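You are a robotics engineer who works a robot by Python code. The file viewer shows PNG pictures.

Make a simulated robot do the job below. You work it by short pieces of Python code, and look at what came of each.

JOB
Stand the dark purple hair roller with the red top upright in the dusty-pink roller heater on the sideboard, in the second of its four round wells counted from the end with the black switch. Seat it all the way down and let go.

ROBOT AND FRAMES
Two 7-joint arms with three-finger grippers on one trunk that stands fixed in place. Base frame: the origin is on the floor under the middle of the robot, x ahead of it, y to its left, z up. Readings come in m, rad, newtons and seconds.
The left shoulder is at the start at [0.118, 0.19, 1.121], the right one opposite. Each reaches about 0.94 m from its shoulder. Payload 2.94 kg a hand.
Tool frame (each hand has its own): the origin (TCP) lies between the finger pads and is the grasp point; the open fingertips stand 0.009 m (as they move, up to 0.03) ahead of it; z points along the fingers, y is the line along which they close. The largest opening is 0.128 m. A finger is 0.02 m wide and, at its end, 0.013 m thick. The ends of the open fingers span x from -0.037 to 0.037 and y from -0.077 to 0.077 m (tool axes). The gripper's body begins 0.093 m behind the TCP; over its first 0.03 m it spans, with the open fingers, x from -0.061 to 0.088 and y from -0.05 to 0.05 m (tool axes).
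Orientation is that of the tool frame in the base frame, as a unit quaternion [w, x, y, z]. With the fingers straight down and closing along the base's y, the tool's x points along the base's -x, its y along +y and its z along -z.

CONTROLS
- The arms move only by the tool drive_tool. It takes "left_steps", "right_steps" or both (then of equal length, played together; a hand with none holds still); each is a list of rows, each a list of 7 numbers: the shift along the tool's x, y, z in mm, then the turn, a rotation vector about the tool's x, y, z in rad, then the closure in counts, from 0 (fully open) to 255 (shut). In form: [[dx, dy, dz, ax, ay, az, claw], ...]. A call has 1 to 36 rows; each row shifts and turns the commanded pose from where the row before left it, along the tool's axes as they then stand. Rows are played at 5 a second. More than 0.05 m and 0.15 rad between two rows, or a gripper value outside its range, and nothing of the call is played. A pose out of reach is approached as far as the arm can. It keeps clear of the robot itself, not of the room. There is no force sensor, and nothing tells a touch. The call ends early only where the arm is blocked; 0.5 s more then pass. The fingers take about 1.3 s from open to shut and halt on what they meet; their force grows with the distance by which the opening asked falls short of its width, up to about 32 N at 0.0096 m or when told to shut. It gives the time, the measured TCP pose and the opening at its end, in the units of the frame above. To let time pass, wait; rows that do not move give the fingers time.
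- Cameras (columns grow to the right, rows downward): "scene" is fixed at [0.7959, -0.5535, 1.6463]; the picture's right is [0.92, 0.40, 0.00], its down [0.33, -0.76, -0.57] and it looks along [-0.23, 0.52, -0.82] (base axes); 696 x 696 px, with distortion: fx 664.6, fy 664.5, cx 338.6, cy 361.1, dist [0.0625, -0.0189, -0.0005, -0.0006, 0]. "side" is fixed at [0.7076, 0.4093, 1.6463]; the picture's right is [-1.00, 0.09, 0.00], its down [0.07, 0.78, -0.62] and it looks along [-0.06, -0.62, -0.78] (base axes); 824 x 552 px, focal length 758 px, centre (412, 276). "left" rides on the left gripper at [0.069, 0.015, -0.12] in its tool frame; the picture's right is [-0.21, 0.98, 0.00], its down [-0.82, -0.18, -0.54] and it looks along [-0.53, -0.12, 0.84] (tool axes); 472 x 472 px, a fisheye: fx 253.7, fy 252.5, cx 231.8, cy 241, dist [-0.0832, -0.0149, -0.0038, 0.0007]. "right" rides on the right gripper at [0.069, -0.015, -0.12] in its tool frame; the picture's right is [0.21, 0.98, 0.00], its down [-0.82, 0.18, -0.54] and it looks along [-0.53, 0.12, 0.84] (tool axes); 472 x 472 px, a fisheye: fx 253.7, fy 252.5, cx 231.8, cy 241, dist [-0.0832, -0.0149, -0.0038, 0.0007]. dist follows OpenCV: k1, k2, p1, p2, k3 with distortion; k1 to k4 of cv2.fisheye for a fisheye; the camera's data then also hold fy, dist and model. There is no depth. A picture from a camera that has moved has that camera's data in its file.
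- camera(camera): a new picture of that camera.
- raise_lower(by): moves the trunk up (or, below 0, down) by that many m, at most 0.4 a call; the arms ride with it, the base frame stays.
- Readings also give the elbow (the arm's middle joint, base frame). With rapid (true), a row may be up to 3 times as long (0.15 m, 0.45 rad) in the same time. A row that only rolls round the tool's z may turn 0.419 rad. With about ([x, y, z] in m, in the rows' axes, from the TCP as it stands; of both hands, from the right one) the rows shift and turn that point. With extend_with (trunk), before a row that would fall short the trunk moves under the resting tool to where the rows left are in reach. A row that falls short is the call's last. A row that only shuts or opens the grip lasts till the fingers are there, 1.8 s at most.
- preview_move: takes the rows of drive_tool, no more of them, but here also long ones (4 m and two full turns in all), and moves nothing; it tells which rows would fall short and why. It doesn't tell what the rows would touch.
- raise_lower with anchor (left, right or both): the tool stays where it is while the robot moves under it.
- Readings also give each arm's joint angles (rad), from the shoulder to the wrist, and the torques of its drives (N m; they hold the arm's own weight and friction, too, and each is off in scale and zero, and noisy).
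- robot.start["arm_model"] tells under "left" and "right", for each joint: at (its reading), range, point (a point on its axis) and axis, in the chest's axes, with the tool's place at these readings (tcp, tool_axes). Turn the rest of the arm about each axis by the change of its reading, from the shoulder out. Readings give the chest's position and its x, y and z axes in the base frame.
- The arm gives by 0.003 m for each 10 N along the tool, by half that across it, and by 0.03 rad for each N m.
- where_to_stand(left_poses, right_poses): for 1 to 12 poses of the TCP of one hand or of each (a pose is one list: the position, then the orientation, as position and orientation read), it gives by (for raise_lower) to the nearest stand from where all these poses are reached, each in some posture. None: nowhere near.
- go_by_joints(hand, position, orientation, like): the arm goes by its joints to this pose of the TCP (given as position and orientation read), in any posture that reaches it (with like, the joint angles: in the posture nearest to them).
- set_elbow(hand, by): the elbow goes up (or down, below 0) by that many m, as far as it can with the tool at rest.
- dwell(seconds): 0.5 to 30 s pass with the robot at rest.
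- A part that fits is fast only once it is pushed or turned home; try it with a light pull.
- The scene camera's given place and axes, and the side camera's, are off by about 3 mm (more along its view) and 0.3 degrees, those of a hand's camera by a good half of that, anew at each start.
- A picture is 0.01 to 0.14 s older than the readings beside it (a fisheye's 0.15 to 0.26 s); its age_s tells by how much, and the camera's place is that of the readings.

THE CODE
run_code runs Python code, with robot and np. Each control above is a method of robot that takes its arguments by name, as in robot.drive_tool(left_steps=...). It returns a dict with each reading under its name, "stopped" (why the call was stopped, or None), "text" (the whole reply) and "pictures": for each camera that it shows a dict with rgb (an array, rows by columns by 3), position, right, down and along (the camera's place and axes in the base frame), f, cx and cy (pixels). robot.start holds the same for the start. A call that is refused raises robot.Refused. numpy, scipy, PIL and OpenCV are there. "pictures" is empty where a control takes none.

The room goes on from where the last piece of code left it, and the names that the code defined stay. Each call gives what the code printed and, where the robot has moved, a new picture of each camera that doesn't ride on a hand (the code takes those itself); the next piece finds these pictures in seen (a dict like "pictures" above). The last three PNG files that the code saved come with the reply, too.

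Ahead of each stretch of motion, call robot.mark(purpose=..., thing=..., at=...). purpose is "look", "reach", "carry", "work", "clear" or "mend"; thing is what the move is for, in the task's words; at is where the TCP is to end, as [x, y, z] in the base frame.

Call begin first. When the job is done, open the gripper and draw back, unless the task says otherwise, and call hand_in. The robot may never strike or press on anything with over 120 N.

Request:
begin()

```text
The code runs in /workdir/runs/start0.
time_s: 0.0
left_position: [0.4714, 0.1292, 1.0577]
left_orientation: [0.0, 0.0, 1.0, 0.0]
left_width: 0.128
left_joint angles: [1.881, 1.199, -0.656, 2.115, -1.255, 2.011, -1.712]
left_joint torques: [15.5, 5.75, 7.28, -1.66, -0.1, 0.02, 0.13]
left_elbow: [0.4006, 0.4215, 1.1457]
right_position: [0.3918, -0.2906, 1.1431]
right_orientation: [0.0, 0.0, 1.0, -0.001]
right_width: 0.1281
right_joint angles: [0.929, 2.07, 0.269, 2.082, -0.867, 1.824, -2.297]
right_joint torques: [9.2, 14.08, 7.63, -4.28, 0.13, -0.1, 0.07]
right_elbow: [0.1638, -0.5136, 1.2797]
trunk travel left (down, up): [-0.325, 0.222]
chest position: [0.069, -0.0008, 1.1215]
chest axes: [[0.8356, -0.0002, -0.5493], [0.0002, 1.0, 0.0], [0.5493, -0.0001, 0.8356]]
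at 0 s; pictures: scene, side
```

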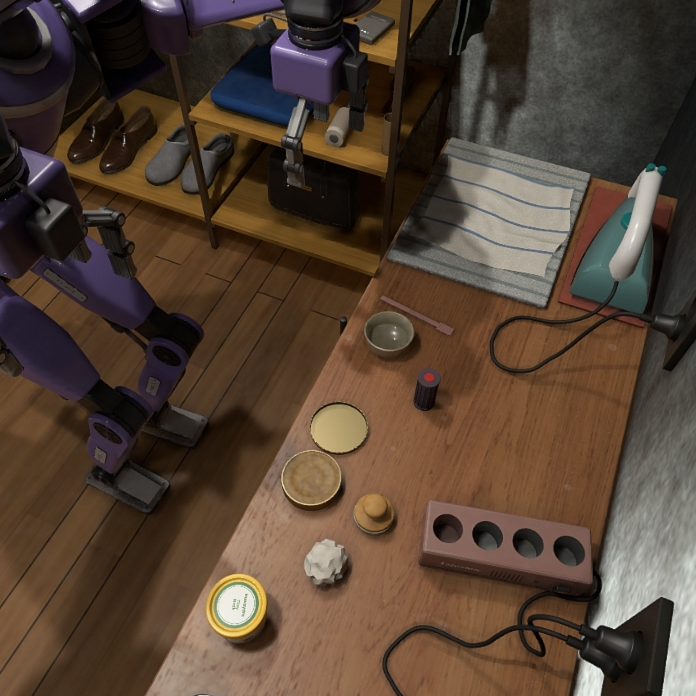

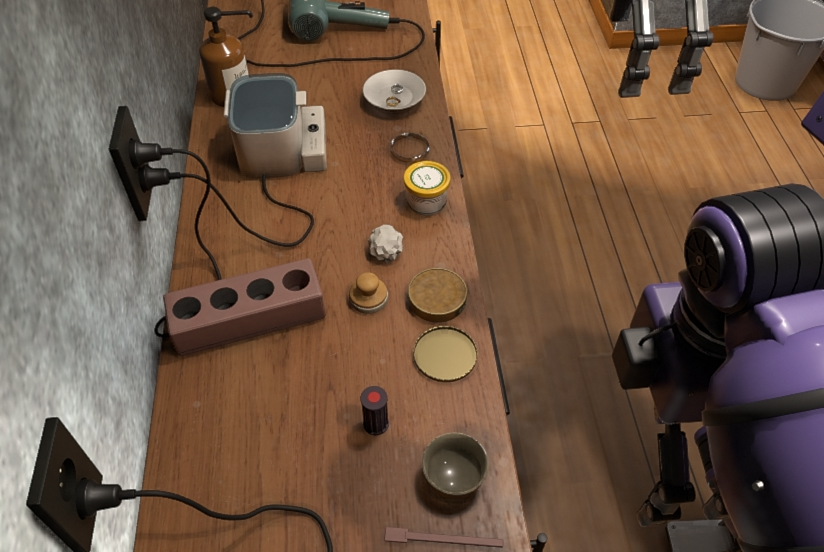

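```python
from PIL import Image
import cv2
S=robot.start
print(S.keys())
for k,p in S['pictures'].items():
    print(k,{a:b for a,b in p.items() if a!='rgb'})
print(S['arm_model'])
def crop(p,box,sc,name):
    im=Image.fromarray(p['rgb']).crop(box)
    im=im.resize((im.width*sc,im.height*sc),Image.BICUBIC); im.save(name)
P0=S['pictures']
crop(P0['scene'],(400,470,620,630),5,'a.png')
crop(P0['side'],(140,235,350,375),5,'b.png')
```

```text
dict_keys(['stopped', 'text', 'time_s', 'left_position', 'left_orientation', 'left_width', 'left_joint angles', 'left_joint torques', 'left_elbow', 'right_position', 'right_orientation', 'right_width', 'right_joint angles', 'right_joint torques', 'right_elbow', 'trunk travel left (down, up)', 'chest position', 'chest axes', 'pictures', 'arm_model'])
scene {'position': array([ 0.7959, -0.5535,  1.6463]), 'right': array([0.9154, 0.4026, 0.    ]), 'down': array([ 0.332 , -0.755 , -0.5654]), 'along': array([-0.2276,  0.5176, -0.8248]), 'f': 664.6, 'cx': 338.6, 'cy': 361.1, 'fy': 664.5, 'dist': array([ 0.0625, -0.0189, -0.0005, -0.0006,  0.    ]), 'model': 'radial', 'age_s': 0.112}
right {'position': array([ 0.3231, -0.307 ,  1.2619]), 'right': array([-0.2161,  0.9764,  0.0015]), 'down': array([0.8209, 0.1808, 0.5418]), 'along': array([ 0.5287,  0.1183, -0.8405]), 'f': 253.7, 'cx': 231.8, 'cy': 241.0, 'fy': 252.5, 'dist': array([-0.0832, -0.0149, -0.0038,  0.0007]), 'model': 'fisheye', 'age_s': 0.223}
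left {'position': array([0.4011, 0.1442, 1.179 ]), 'right': array([ 0.2156,  0.9765, -0.0016]), 'down': array([ 0.8213, -0.1804,  0.5412]), 'along': array([ 0.5282, -0.1179, -0.8409]), 'f': 253.7, 'cx': 231.8, 'cy': 241.0, 'fy': 252.5, 'dist': array([-0.0832, -0.0149, -0.0038,  0.0007]), 'model': 'fisheye', 'age_s': 0.176}
side {'position': array([0.7076, 0.4093, 1.6463]), 'right': array([-0.9957,  0.0924,  0.    ]), 'down': array([ 0.0721,  0.7773, -0.6249]), 'along': array([-0.0577, -0.6223, -0.7807]), 'f': 758.3, 'cx': 412.0, 'cy': 276.0, 'age_s': 0.091}
{'left': {'at': [1.88181, 1.19817, -0.65537, 2.11534, -1.25542, 2.00992, -1.71252], 'range': [[-1.15192, 2.96706], [-0.40143, 2.56563], [-2.56563, 2.56563], [0.03491, 2.51327], [-2.86234, 2.86234], [-2.00713, 2.00713], [-3.00197, 3.00197]], 'point': [[0.02, 0.1256, 0.0], [0.0405, 0.1903, 0.0269], [0.1053, 0.2657, 0.072], [0.263, 0.4221, 0.2008], [0.2687, 0.334, 0.2697], [0.2398, 0.1294, 0.367], [0.27, 0.1293, 0.3211]], 'axis': [[0.0, -0.9553, -0.2955], [-0.3061, -0.2813, 0.9095], [-0.5931, -0.6909, -0.4133], [0.7769, -0.3565, -0.519], [0.1265, 0.8959, -0.4259], [0.8273, 0.1416, 0.5436], [-0.5492, 0.0003, 0.8357]], 'slides': [False, False, False, False, False, False, False], 'tcp': [0.3705, 0.1293, 0.1681], 'tool_axes': [[-0.8357, -0.0004, -0.5492], [-0.0002, 1.0, -0.0005], [0.5492, -0.0003, -0.8357]]}, 'right': {'at': [0.92799, 2.06944, 0.26843, 2.08131, -0.8683, 1.82422, -2.29755], 'range': [[-1.15192, 2.96706], [-0.40143, 2.56563], [-2.56563, 2.56563], [0.03491, 2.51327], [-2.86234, 2.86234], [-2.00713, 2.00713], [-3.00197, 3.00197]], 'point': [[0.02, -0.1256, 0.0], [0.0373, -0.196, 0.0083], [0.02, -0.2945, 0.0522], [-0.0087, -0.5141, 0.1821], [0.0357, -0.456, 0.2669], [0.127, -0.2907, 0.3955], [0.1573, -0.2907, 0.3495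]], 'axis': [[0.0, -0.9553, 0.2955], [-0.5994, -0.2365, -0.7647], [-0.1579, -0.9016, 0.4027], [-0.9156, 0.2865, 0.2823], [0.3999, 0.7233, 0.5629], [-0.6244, 0.6646, -0.4105], [0.5493, 0.0, -0.8356]], 'slides': [False, False, False, False, False, False, False], 'tcp': [0.2578, -0.2907, 0.1966], 'tool_axes': [[-0.8356, 0.0002, -0.5493], [0.0002, 1.0, 0.0002], [0.5493, 0.0, -0.8356]]}}
at 0 s; pictures: a.png, b.png
```

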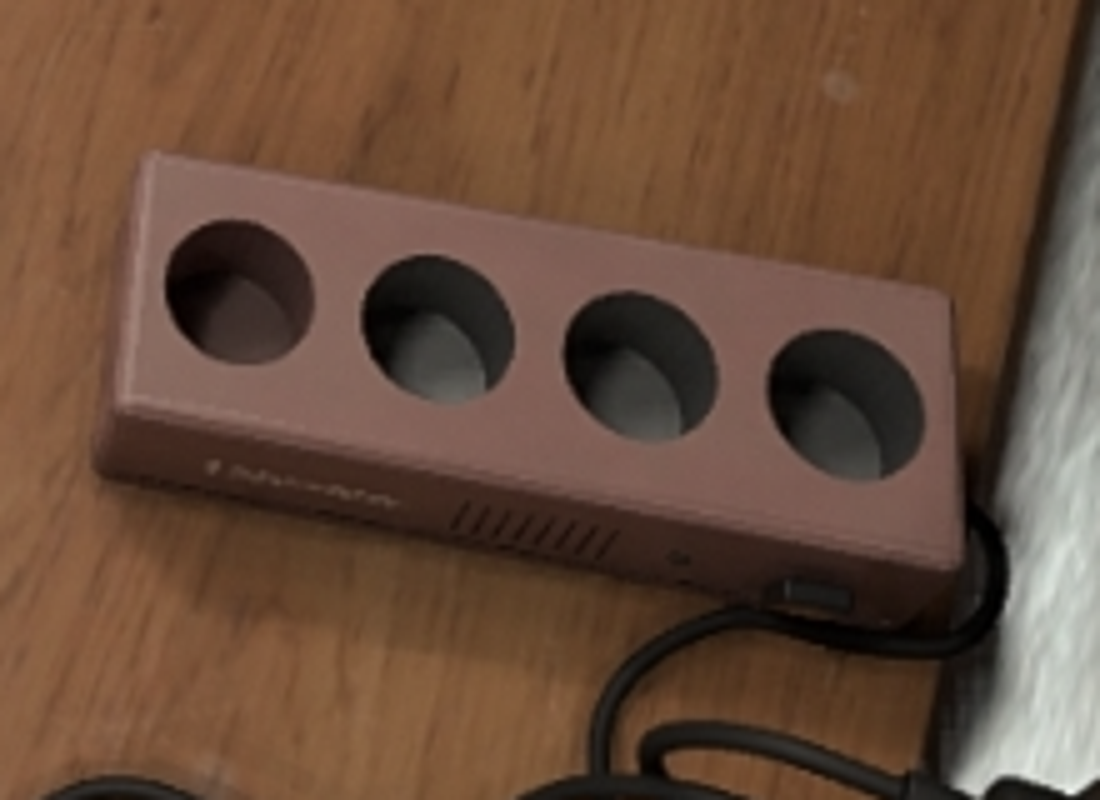

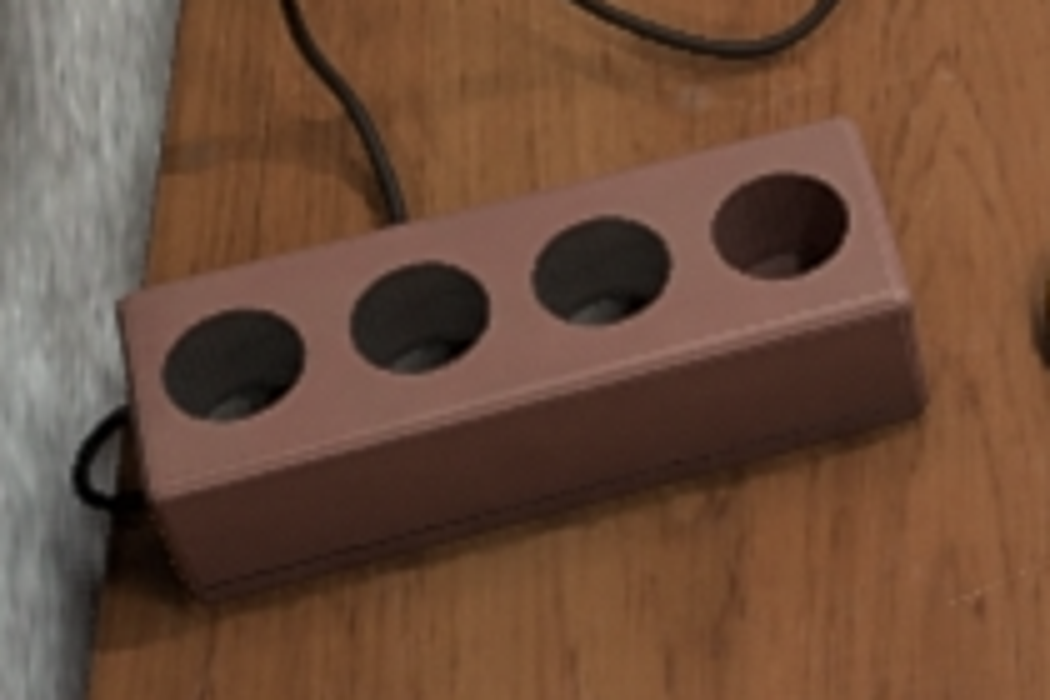

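```python
from scipy.spatial.transform import Rotation as Rot
from scipy.optimize import least_squares
def Kof(p): return np.array([[p['f'],0,p['cx']],[0,p.get('fy',p['f']),p['cy']],[0,0,1.]])
def Rc(p):
    M=np.array([p['right'],p['down'],p['along']]).T
    u,s,v=np.linalg.svd(M); return u@v
def rays(p,uv):
    uv=np.array(uv,float).reshape(-1,1,2)
    m=p.get('model')
    if m=='fisheye': n=cv2.fisheye.undistortPoints(uv,Kof(p),np.array(p['dist']))
    elif m=='radial': n=cv2.undistortPoints(uv,Kof(p),np.array(p['dist']))
    else: n=cv2.undistortPoints(uv,Kof(p),np.zeros(5))
    n=n.reshape(-1,2); d=np.c_[n,np.ones(len(n))]@Rc(p).T
    return d/np.linalg.norm(d,axis=1,keepdims=True)
def proj(p,X):
    X=np.array(X,float).reshape(-1,3); c=(X-p['position'])@Rc(p)
    m=p.get('model')
    if m=='fisheye': uv,_=cv2.fisheye.projectPoints(c.reshape(-1,1,3),np.zeros(3),np.zeros(3),Kof(p),np.array(p['dist']))
    else: uv,_=cv2.projectPoints(c.reshape(-1,1,3),np.zeros(3),np.zeros(3),Kof(p),np.array(p['dist']) if m else np.zeros(5))
    return uv.reshape(-1,2)
def tri(*obs):
    A=np.zeros((3,3));b=np.zeros(3);L=[]
    for p,uv in obs:
        d=rays(p,uv)[0];M=np.eye(3)-np.outer(d,d);A+=M;b+=M@p['position'];L.append((M,p['position']))
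    X=np.linalg.solve(A,b)
    return X,[np.linalg.norm(M@(X-o)) for M,o in L]
def onz(p,uv,z):
    d=rays(p,uv); return p['position']+d*((z-p['position'][2])/d[:,2])[:,None]
np.set_printoptions(precision=4,suppress=True)
sc,sd=P0['scene'],P0['side']
a=lambda u,v:(400+u/5-.5,470+v/5-.5)
b=lambda u,v:(140+u/5-.5,235+v/5-.5)
for A,B in [((240,292),(781,226)),((438,329),(601,271)),((640,366),(420,318)),((845,405),(234,365)),((148,152),(908,298)),((115,410),(850,117)),((955,293),(157,503)),((962,565),(118,302))]:
    print(tri((sc,a(*A)),(sd,b(*B))))
print('roller',tri((sc,(428.5,377.5)),(sd,(374,397.5))))
crop(sc,(395,355,460,420),12,'a.png')
crop(sd,(345,375,410,445),12,'b.png')
Image.fromarray(np.hstack([P0['left']['rgb'],P0['right']['rgb']])).resize((1888,944),Image.BICUBIC).save('c.png')
```

```text
(array([ 0.8018, -0.2299,  0.8546]), [np.float64(0.002111890846488604), np.float64(0.0021118908464884986)])
(array([ 0.8488, -0.219 ,  0.8546]), [np.float64(0.002322573230029695), np.float64(0.002322573230029674)])
(array([ 0.8956, -0.2078,  0.8543]), [np.float64(0.0021770382149371276), np.float64(0.0021770382149371415)])
(array([ 0.9426, -0.197 ,  0.8541]), [np.float64(0.0022633839563927886), np.float64(0.002263383956392918)])
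(array([ 0.7689, -0.204 ,  0.8529]), [np.float64(0.0018565699867678462), np.float64(0.001856569986768003)])
(array([ 0.7835, -0.2688,  0.8517]), [np.float64(0.0021006832344520328), np.float64(0.002100683234452026)])
(array([ 0.9601, -0.1573,  0.8512]), [np.float64(0.0009937422132981126), np.float64(0.0009937422132983158)])
(array([ 0.9757, -0.2223,  0.8518]), [np.float64(0.002152605767623345), np.float64(0.0021526057676229753)])
roller (array([ 0.7088, -0.0372,  0.8639]), [np.float64(0.0021550351832419104), np.float64(0.002155035183242071)])
at 0 s; pictures: a.png, b.png, c.png
```

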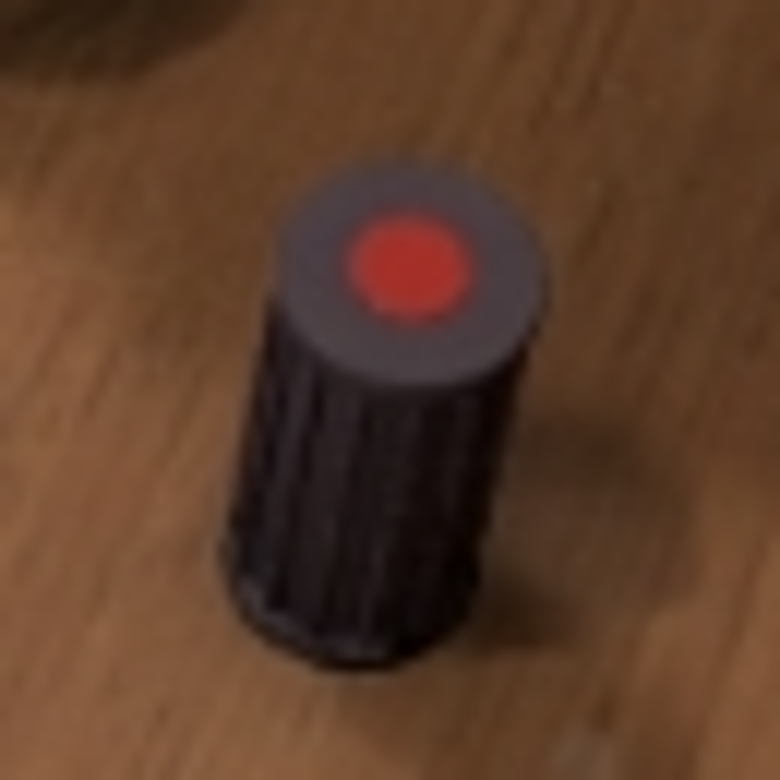

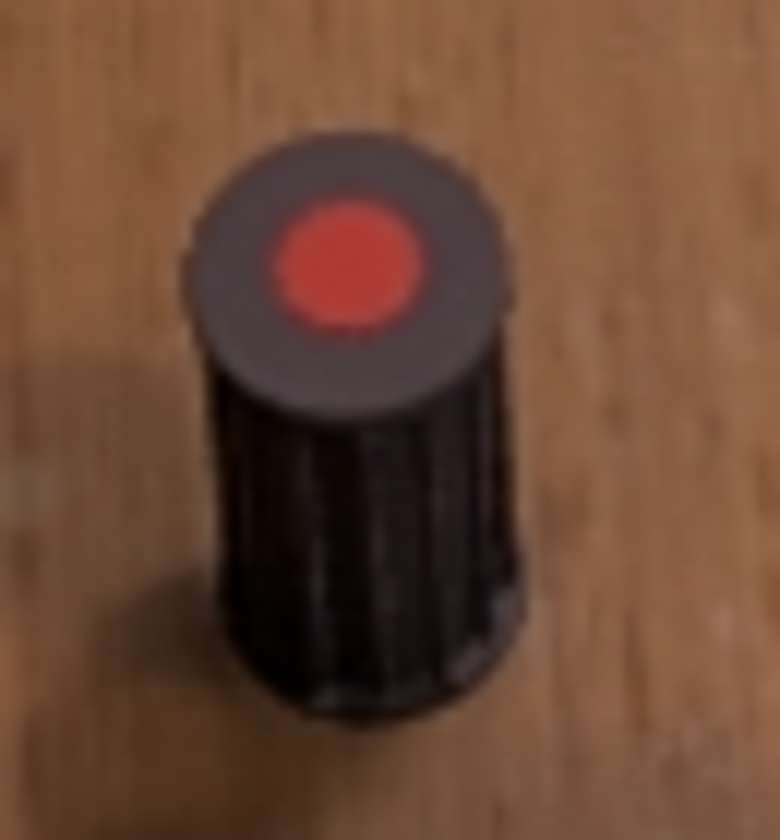

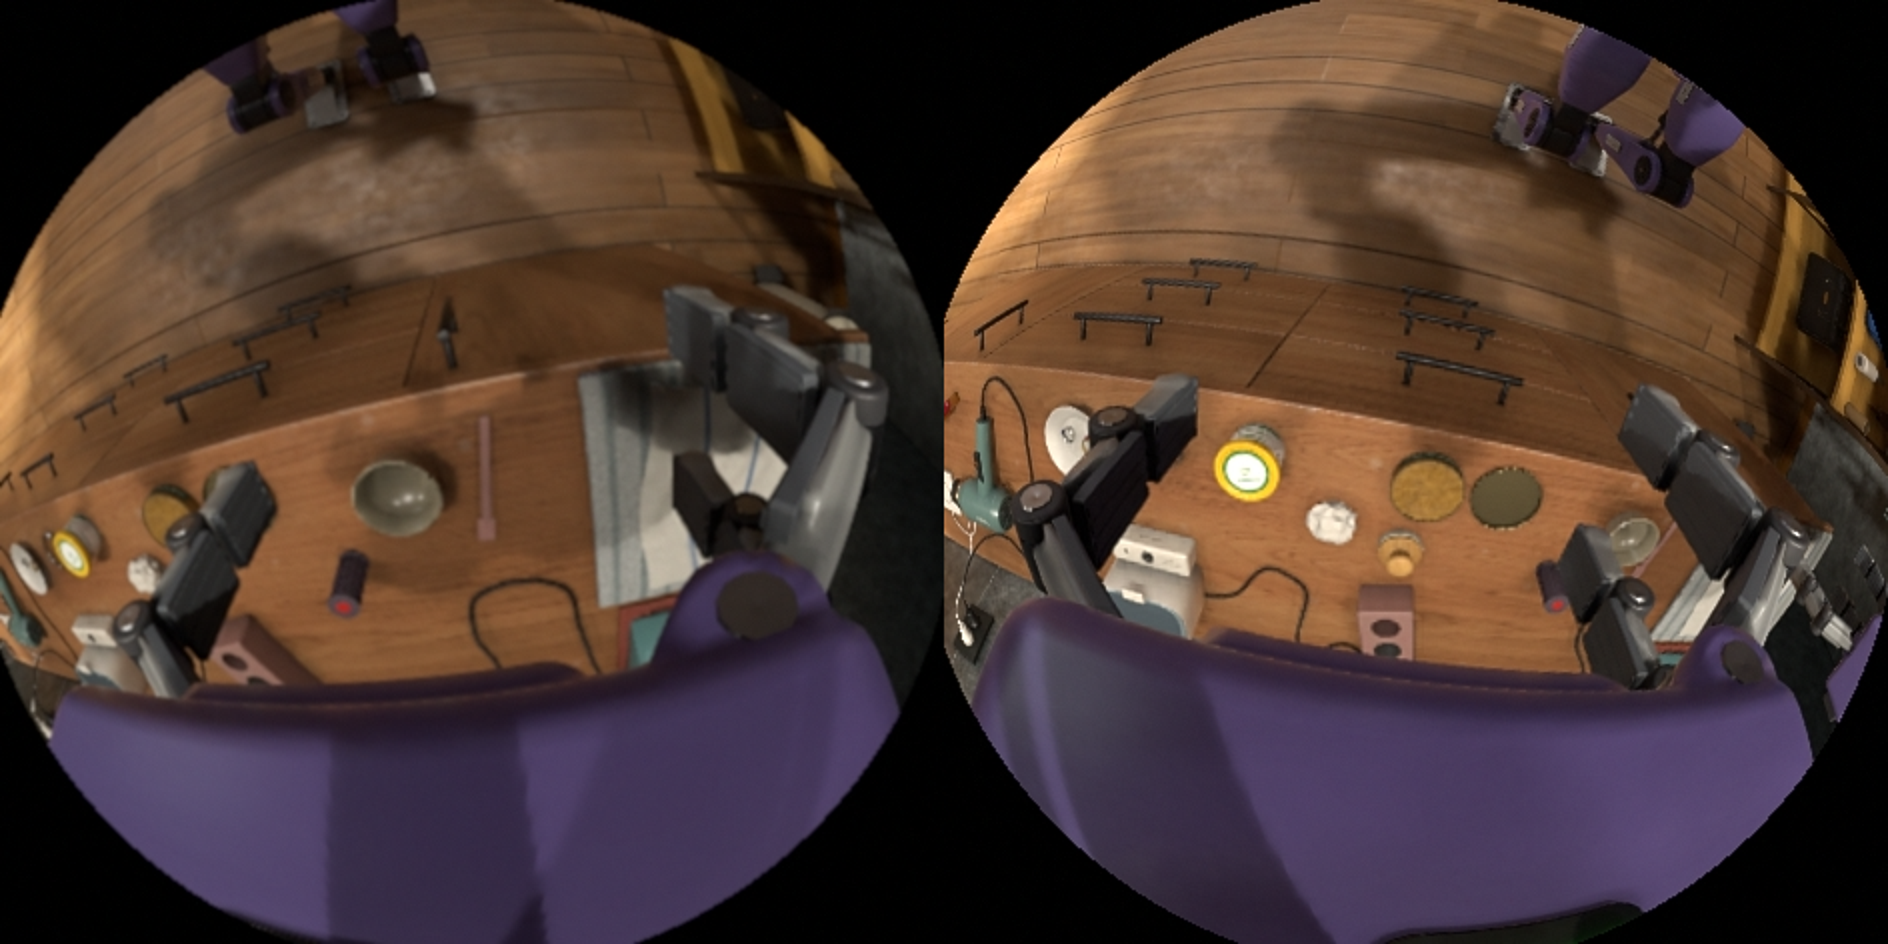

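```python
def cropg(p,box,s,name,g=0.6):
    im=Image.fromarray((255*(p['rgb']/255.)**g).astype(np.uint8)).crop(box)
    im=im.resize((im.width*s,im.height*s),Image.BICUBIC); im.save(name)
cropg(sc,(230,0,400,210),5,'a.png')
cropg(sd,(590,0,760,130),6,'b.png')
cropg(P0['right'],(0,140,472,400),4,'c.png')
```

```text
at 0 s; pictures: a.png, b.png, c.png
```

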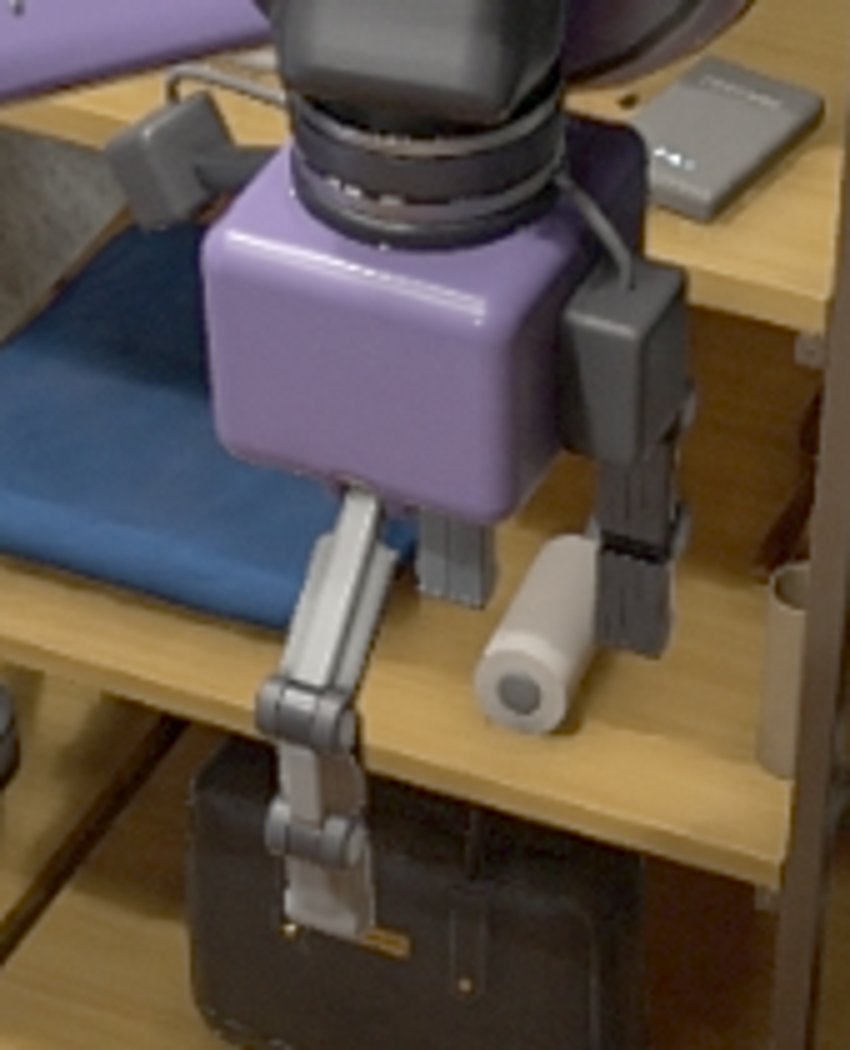

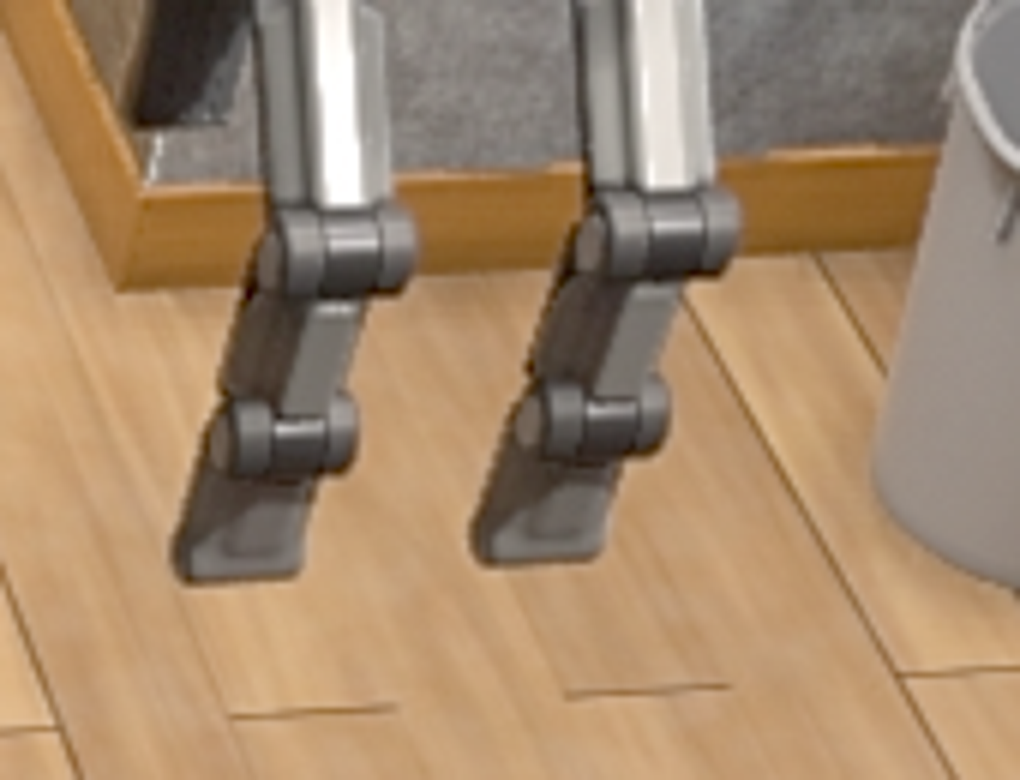

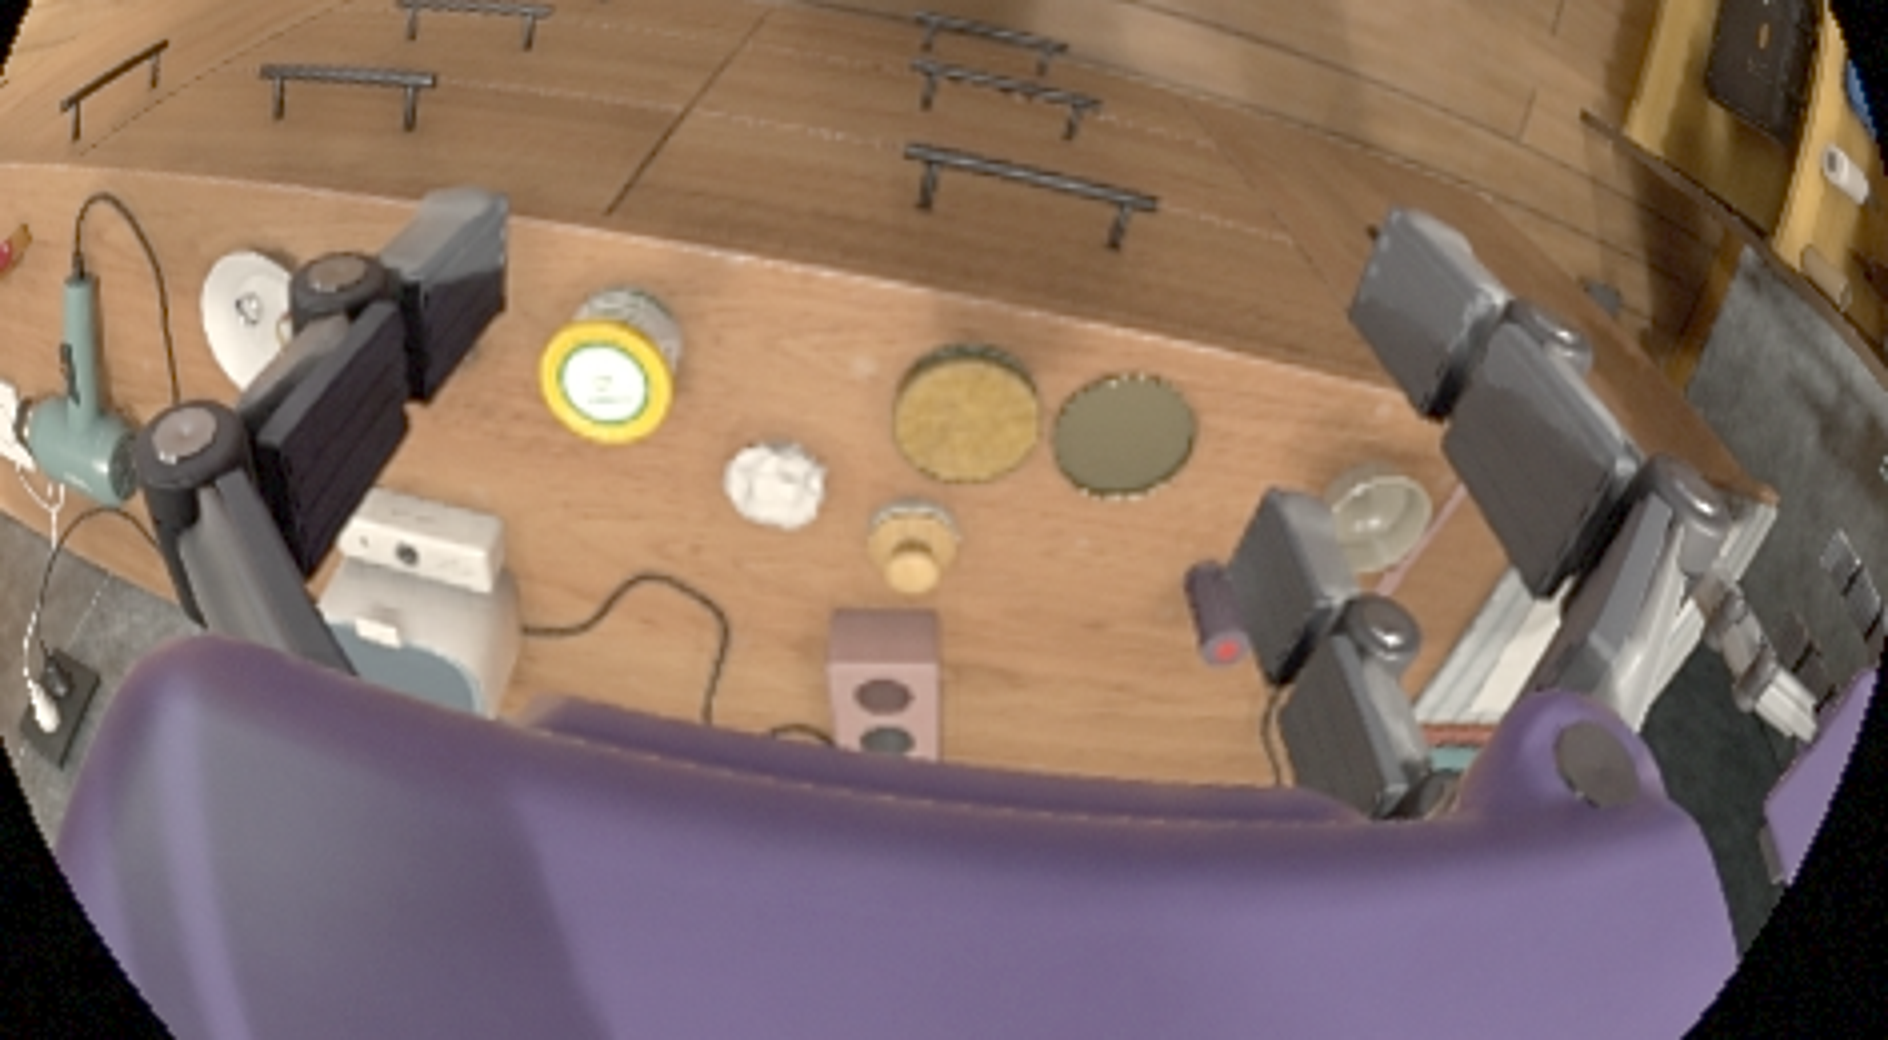

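```python
from scipy.ndimage import map_coordinates, gaussian_filter
def circ(c,r,n=72):
    t=np.linspace(0,2*np.pi,n,endpoint=False); return np.c_[c[0]+r*np.cos(t),c[1]+r*np.sin(t),np.full(n,c[2])]
def edgepts(p,c,r,w=3,n=72,sel=None,chan=None):
    uv=proj(p,circ(c,r,n)); c0=proj(p,c)[0]; out=[]
    img=p['rgb'].astype(float)
    tang=np.roll(uv,-1,0)-np.roll(uv,1,0); nr=np.c_[tang[:,1],-tang[:,0]]; nr/=np.linalg.norm(nr,axis=1,keepdims=True)
    s=np.linspace(-w,w,int(w*16)+1)
    for i,(q,d) in enumerate(zip(uv,nr)):
        if sel is not None and not sel[i]: continue
        L=q+s[:,None]*d
        v=np.array([map_coordinates(img[...,k],[L[:,1],L[:,0]],order=3,mode='nearest') for k in range(3)]).T
        g=np.linalg.norm(np.gradient(v,axis=0),axis=1); g=gaussian_filter(g,2); j=np.argmax(g)
        if 1<j<len(s)-2: out.append(L[j])
    return np.array(out)
def fitc(p,pts,z):
    X=onz(p,pts,z)[:,:2]
    f=lambda a:np.linalg.norm(X-a[:2],axis=1)-a[2]
    m=X.mean(0); r=least_squares(f,[*m,np.linalg.norm(X-m,axis=1).mean()],loss='soft_l1',f_scale=0.0003)
    return r.x,np.median(np.abs(r.fun))
W=[np.array(x) for x in [(0.8018,-0.2299,0.8544),(0.8488,-0.219,0.8544),(0.8956,-0.2078,0.8544),(0.9426,-0.197,0.8544)]]
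for p,nm,init in [(sc,'sc',[a(240,292),a(438,329),a(640,366),a(845,405)]),(sd,'sd',[b(781,226),b(601,271),b(420,318),b(234,365)])]:
    for uv in init:
        c=onz(p,uv,0.8544)[0]; pts=edgepts(p,c,0.018); print(nm,fitc(p,pts,0.8544))
for p,uv in [(sc,(428.6,377.2)),(sd,(373.6,397.3))]:
    c=onz(p,uv,0.8639)[0]; pts=edgepts(p,c,0.0158,w=2); print('roller',fitc(p,pts,0.8639))
    for z in [0.79,0.795,0.80,0.805]:
        uvb=proj(p,circ([c[0],c[1],z],0.0158)); print(z,uvb[:,1].max())
print('obs bottom',355+672/12-.5,375+722/12-.5)
# heater base corners
print('heater base',tri((sc,a(95,470)),(sd,b(880,235))))
# brush/spatula on table
print('stick',tri((sc,(451,331)),(sd,(386,535))),tri((sc,(381,298)),(sd,(502,543))))
for z in [0.795,0.80]:
    print('back edge',onz(sc,[(640,380),(600,590),(577,690)],z),onz(sd,[(135,540),(157,375),(190,130)],z))
    print('front edge',onz(sc,[(378,275),(150,690)],z))
dn=[0,0,1,0]
for pose in [[0.896,-0.208,0.87]+dn,[0.896,-0.208,0.93]+dn,[0.709,-0.037,0.87]+dn]:
    print(robot.where_to_stand(right_poses=[pose])['text'])
print(robot.where_to_stand(right_poses=[[0.896,-0.208,0.87]+dn,[0.896,-0.208,0.94]+dn,[0.709,-0.037,0.87]+dn])['text'])
print(robot.where_to_stand(left_poses=[[0.896,-0.208,0.87]+dn,[0.896,-0.208,0.94]+dn,[0.709,-0.037,0.87]+dn])['text'])
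```

```text
sc (array([ 0.7996, -0.23  ,  0.0184]), np.float64(9.864837561194932e-05))
sc (array([ 0.8465, -0.2191,  0.0184]), np.float64(0.00011181513898900035))
sc (array([ 0.8935, -0.2082,  0.0184]), np.float64(9.3854071584909e-05))
sc (array([ 0.9404, -0.1972,  0.0184]), np.float64(5.932712110531292e-05))
sd (array([ 0.8041, -0.23  ,  0.0181]), np.float64(0.00010929492730671689))
sd (array([ 0.851 , -0.2191,  0.0182]), np.float64(0.00015837035309652914))
sd (array([ 0.8979, -0.208 ,  0.0181]), np.float64(0.00012381265294460209))
sd (array([ 0.9449, -0.197 ,  0.0181]), np.float64(0.0001461665035343892))
roller (array([ 0.7067, -0.0367,  0.0158]), np.float64(0.0002280358724289751))
0.79 413.3681051499842
0.795 411.66999490403646
0.8 409.95763141938687
0.805 408.2308300917011
roller (array([ 0.7116, -0.0373,  0.016 ]), np.float64(0.0001640688996065818))
0.79 438.4994373489592
0.795 436.63839370245114
0.8 434.7617018344498
0.805 432.8691635491953
obs bottom 410.5 434.6666666666667
heater base (array([ 0.7817, -0.2673,  0.8009]), [np.float64(0.0007485749604633829), np.float64(0.0007485749604635669)])
stick (array([0.7056, 0.1027, 0.8003]), [np.float64(0.0029158585339019638), np.float64(0.002915858533902079)]) (array([0.5776, 0.1227, 0.798 ]), [np.float64(0.0024384833982006326), np.float64(0.0024384833982003394)])
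back edge [[ 0.9907  0.1318  0.795 ]
 [ 0.997  -0.2042  0.795 ]
 [ 0.9942 -0.327   0.795 ]] [[ 0.99    0.0806  0.795 ]
 [ 0.9905 -0.1355  0.795 ]
 [ 0.9911 -0.6207  0.795 ]]
front edge [[ 0.5508  0.1704  0.795 ]
 [ 0.5473 -0.524   0.795 ]]
back edge [[ 0.9895  0.1278  0.8   ]
 [ 0.9958 -0.2062  0.8   ]
 [ 0.993  -0.3283  0.8   ]] [[ 0.9883  0.0826  0.8   ]
 [ 0.9888 -0.1323  0.8   ]
 [ 0.9894 -0.6147  0.8   ]]
front edge [[ 0.5523  0.1661  0.8   ]
 [ 0.5488 -0.5242  0.8   ]]
by: None
by: None
by: -0.1
by: None
by: None
at 0 s; pictures: scene, side
```

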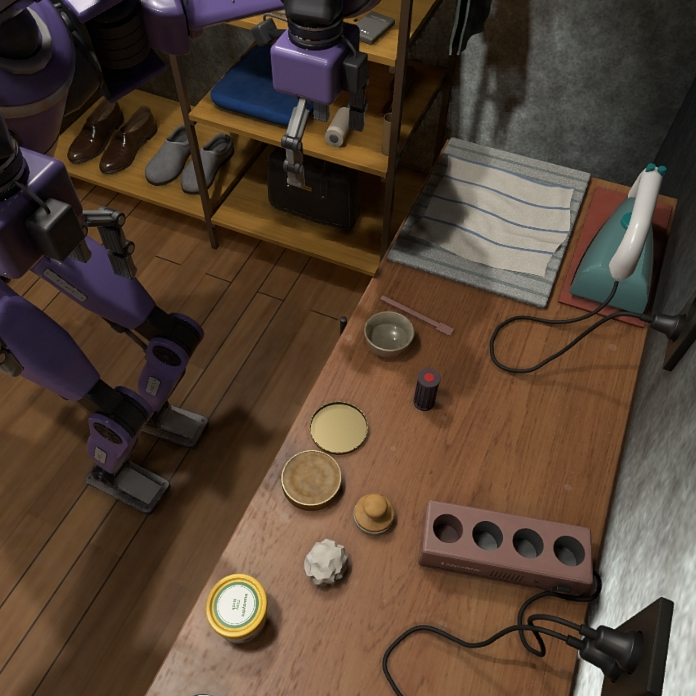

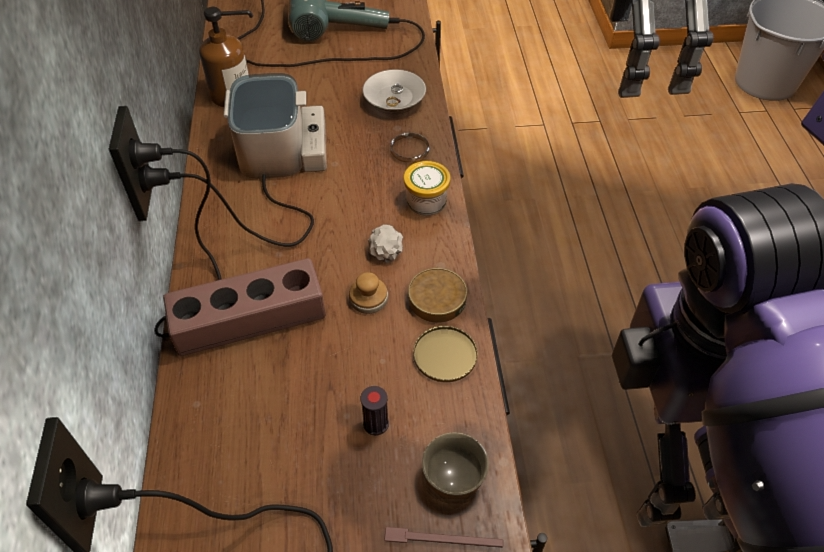

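```python
def overlay(p,box,s,curves,name,g=0.6):
    im=Image.fromarray((255*(p['rgb']/255.)**g).astype(np.uint8)).crop(box)
    im=np.array(im.resize((im.width*s,im.height*s),Image.BICUBIC))
    for X,col in curves:
        for u,v in proj(p,X):
            cv2.circle(im,(int(round((u+.5-box[0])*s)),int(round((v+.5-box[1])*s))),1,col,-1)
    if name: Image.fromarray(im).save(name)
    return im
cols=[(255,0,0),(0,255,0),(0,128,255),(255,255,0)]
i1=overlay(sc,(505,520,555,570),16,[(circ([0.8935,-0.2082,0.8544-d],0.0184,40),c) for d,c in zip([0,0.03,0.035,0.04],cols)],None)
i2=overlay(sd,(200,275,250,325),16,[(circ([0.8979,-0.208,0.8544-d],0.0181,40),c) for d,c in zip([0,0.03,0.035,0.04],cols)],None,0.45)
Image.fromarray(np.hstack([i1,i2])).save('a.png')
def ori(tilt,yaw=0,roll=0):
    return Rot.from_euler('z',yaw,degrees=True)*Rot.from_euler('y',180-tilt,degrees=True)*Rot.from_euler('z',roll,degrees=True)
def q(R):
    x=R.as_quat(); return [float(x[3]),float(x[0]),float(x[1]),float(x[2])]
def Rq(w): return Rot.from_quat([w[1],w[2],w[3],w[0]])
for t in [5,10,15,20,25,30,35,40,45,60]:
    R=ori(t)
    print(t,robot.where_to_stand(right_poses=[[0.896,-0.208,0.875]+q(R),[0.896,-0.208,0.925]+q(R)])['text'])
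```

```text
5 by: None
10 by: None
15 by: None
20 by: None
25 by: None
30 by: -0.1
35 by: -0.2
40 by: -0.2
45 by: -0.2
60 by: -0.2
at 0 s; pictures: scene, side, a.png
```

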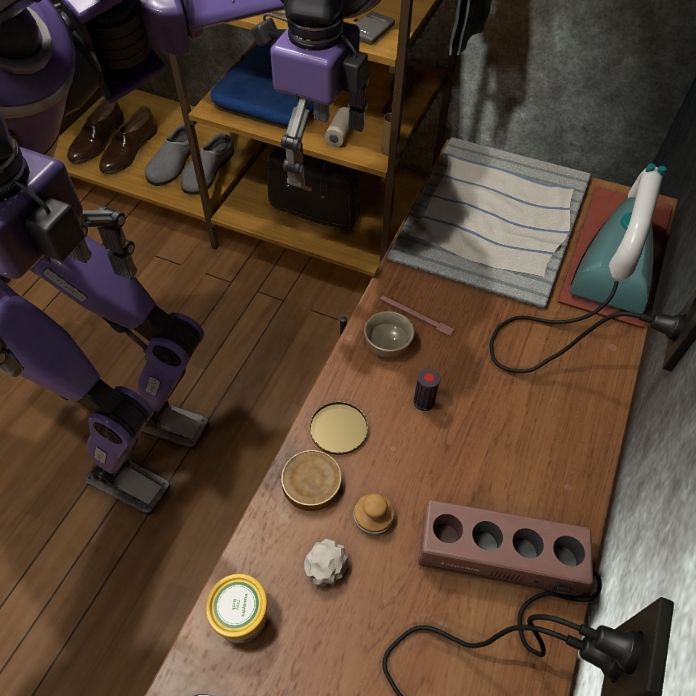

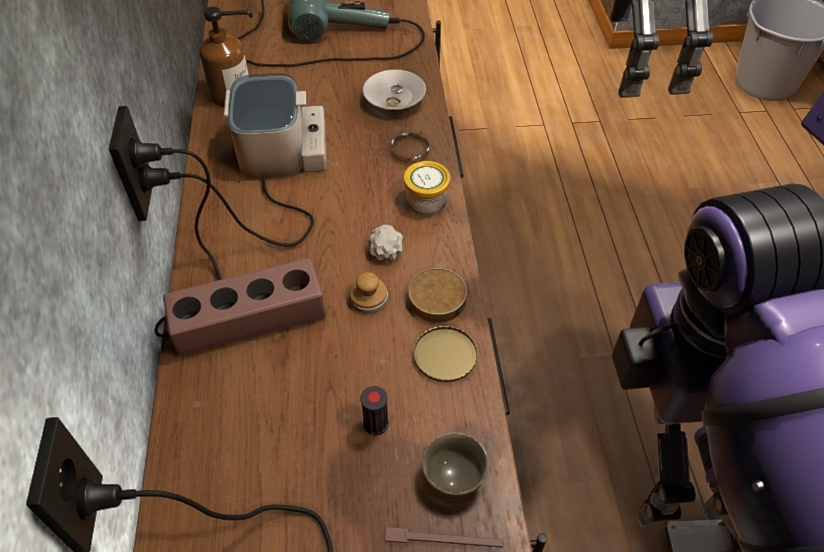

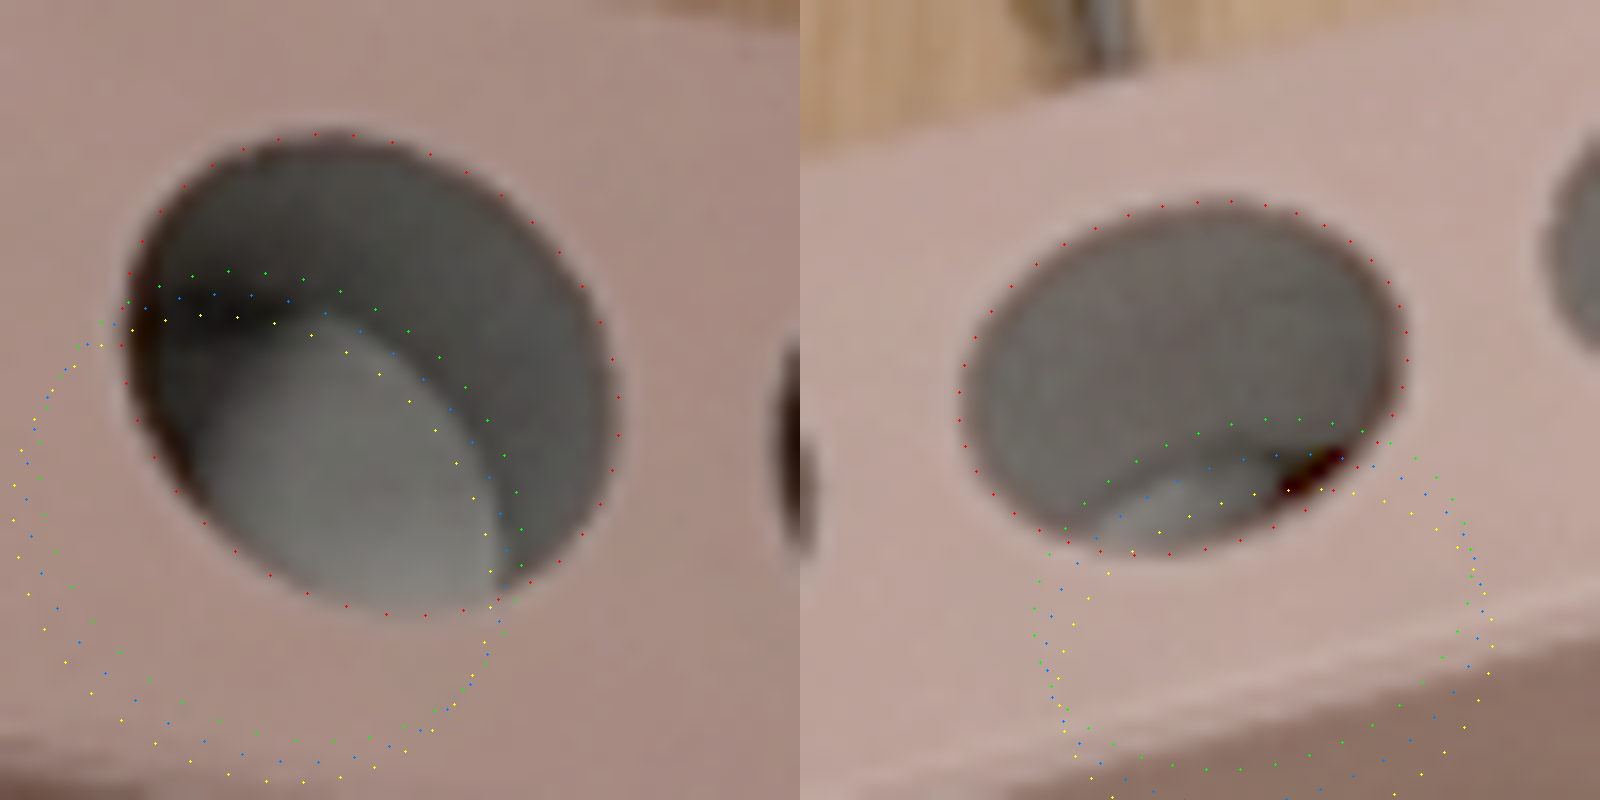

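```python
AM=S['arm_model']['right']
def fk(qj,chest=None):
    chest=chest or S
    Rr=np.eye(3);t=np.zeros(3);pts=[]
    for i in range(7):
        pts.append(Rr@np.array(AM['point'][i])+t)
        ax=np.array(AM['axis'][i]);ax/=np.linalg.norm(ax);pt=np.array(AM['point'][i])
        Ri=Rot.from_rotvec(ax*(qj[i]-AM['at'][i])).as_matrix()
        t=Rr@(pt-Ri@pt)+t;Rr=Rr@Ri
    C=np.array(chest['chest axes']).T;c=np.array(chest['chest position'])
    return C@(Rr@np.array(AM['tcp'])+t)+c, Rot.from_matrix(C@Rr@np.array(AM['tool_axes']).T), np.array(pts)@C.T+c
print(fk(S['right_joint angles'])[0],q(fk(S['right_joint angles'])[1]),fk(S['right_joint angles'])[2])
lo,hi=np.array(AM['range']).T
def ik(p,R,q0,chest=None,w=0.003):
    def f(x):
        P,RR,_=fk(x,chest); return np.r_[P-p,0.3*(RR*R.inv()).as_rotvec(),w*(x-q0)]
    r=least_squares(f,np.clip(q0,lo+1e-3,hi-1e-3),bounds=(lo,hi)); return r.x,np.linalg.norm(r.fun[:6])
q0=np.array(S['right_joint angles'])
for t in [30,35,40,45]:
  for roll in [0,180]:
    x,e=ik(np.array([0.705,-0.04,0.88]),ori(t,15,roll),q0)
    y,e2=ik(np.array([0.894,-0.208,0.90]),ori(t,0,roll),x)
    print(t,roll,x.round(2),round(e,4),fk(x)[2][3],y.round(2),round(e2,4),fk(y)[2][3])
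def rows_for(p0,R0,poses,claws):
    out=[]
    for (p,R),c in zip(poses,claws):
        out.append([*(R0.inv().apply(np.array(p)-p0)*1000),*(R0.inv()*R).as_rotvec(),c]); p0=np.array(p);R0=R
    return [[float(v) for v in r] for r in out]
p0=np.array(S['right_position']);R0=Rq(S['right_orientation'])
for t in [30,35,40,45]:
    rows=rows_for(p0,R0,[([0.66,-0.05,0.95],ori(t,15)),([0.705,-0.04,0.88],ori(t,15)),([0.705,-0.04,0.96],ori(t,15)),([0.894,-0.208,0.95],ori(t,0)),([0.894,-0.208,0.90],ori(t,0))],[0]*5)
    print(t,robot.preview_move(right_steps=rows)['text'])
```

```text
[ 0.392  -0.2912  1.1445] [0.00030940834894949224, -7.658030316375856e-05, 0.999999938419982, 0.00014683992344078305] [[ 0.0857 -0.1264  1.1105]
 [ 0.1047 -0.1968  1.108 ]
 [ 0.1143 -0.2953  1.1542]
 [ 0.1615 -0.5148  1.2786]
 [ 0.2451 -0.4567  1.3252]
 [ 0.3918 -0.2912  1.3826]
 [ 0.3919 -0.2912  1.3275]]
30 0 [-1.06  2.57  1.57  1.8  -1.95  0.88 -2.13] 0.0613 [ 0.3713 -0.4068  1.1719] [-1.09  2.57  1.57  1.28 -1.73  0.77 -2.45] 0.1006 [ 0.3709 -0.4086  1.1653]
30 180 [-1.06  2.57  1.57  1.8  -1.95  0.88  1.01] 0.0613 [ 0.3713 -0.4068  1.1718] [-1.09  2.57  1.57  1.28 -1.73  0.77  0.69] 0.1006 [ 0.3709 -0.4086  1.1653]
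35 0 [-1.08  2.57  1.57  1.83 -2.08  0.86 -2.04] 0.0535 [ 0.371  -0.4081  1.167 ] [-1.1   2.57  1.57  1.3  -1.83  0.72 -2.38] 0.0904 [ 0.3706 -0.4095  1.1619]
35 180 [-1.08  2.57  1.57  1.83 -2.08  0.86  1.1 ] 0.0535 [ 0.371  -0.4081  1.1668] [-1.1   2.57  1.57  1.3  -1.83  0.72  0.77] 0.0904 [ 0.3706 -0.4095  1.1618]
40 0 [-1.1   2.57  1.57  1.86 -2.22  0.84 -1.94] 0.0469 [ 0.3705 -0.4097  1.1613] [-1.12  2.57  1.57  1.32 -1.94  0.67 -2.29] 0.0813 [ 0.3702 -0.4106  1.158 ]
40 180 [-1.1   2.57  1.57  1.86 -2.22  0.84  1.2 ] 0.0469 [ 0.3705 -0.4097  1.161 ] [-1.12  2.57  1.57  1.32 -1.94  0.67  0.86] 0.0813 [ 0.3702 -0.4106  1.158 ]
45 0 [ 1.39  0.85 -0.7   1.94 -2.57  1.38 -2.27] 0.0001 [ 0.3909 -0.3701  0.9543] [ 1.58  0.85 -0.63  1.2  -2.45  1.12 -2.56] 0.0001 [ 0.4261 -0.351   1.0074]
45 180 [ 1.17  0.41 -0.23  1.93 -2.86  1.61  0.38] 0.0002 [ 0.3447 -0.2584  0.838 ] [ 1.47  0.55 -0.09  1.2  -2.81  1.29  0.26] 0.0001 [ 0.4224 -0.2797  0.9386]
30 right hand would fall short: row 1, 2, 3, 4, 5 (row 1: joint 2 at its end (1 is at the shoulder); short by 0.041 m and 0.052 rad; another posture of the arm reaches the last pose; with extend_with the robot looks for a place from which the rows are in reach)
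35 right hand would fall short: row 1, 2, 3, 4, 5 (row 1: joint 2 at its end (1 is at the shoulder); short by 0.026 m and 0.035 rad; another posture of the arm reaches the last pose; with extend_with the robot looks for a place from which the rows are in reach)
40 right hand would fall short: row 1, 2, 3, 4, 5 (row 1: joint 2 at its end (1 is at the shoulder); short by 0.014 m and 0.017 rad; another posture of the arm reaches the last pose; with extend_with the robot looks for a place from which the rows are in reach)
45 right hand would fall short: row 1, 2, 3, 4, 5 (row 1: joint 2 at its end (1 is at the shoulder); short by 0.005 m and 0.0 rad; another posture of the arm reaches the last pose; with extend_with the robot looks for a place from which the rows are in reach)
at 0 s; pictures: scene, side
```

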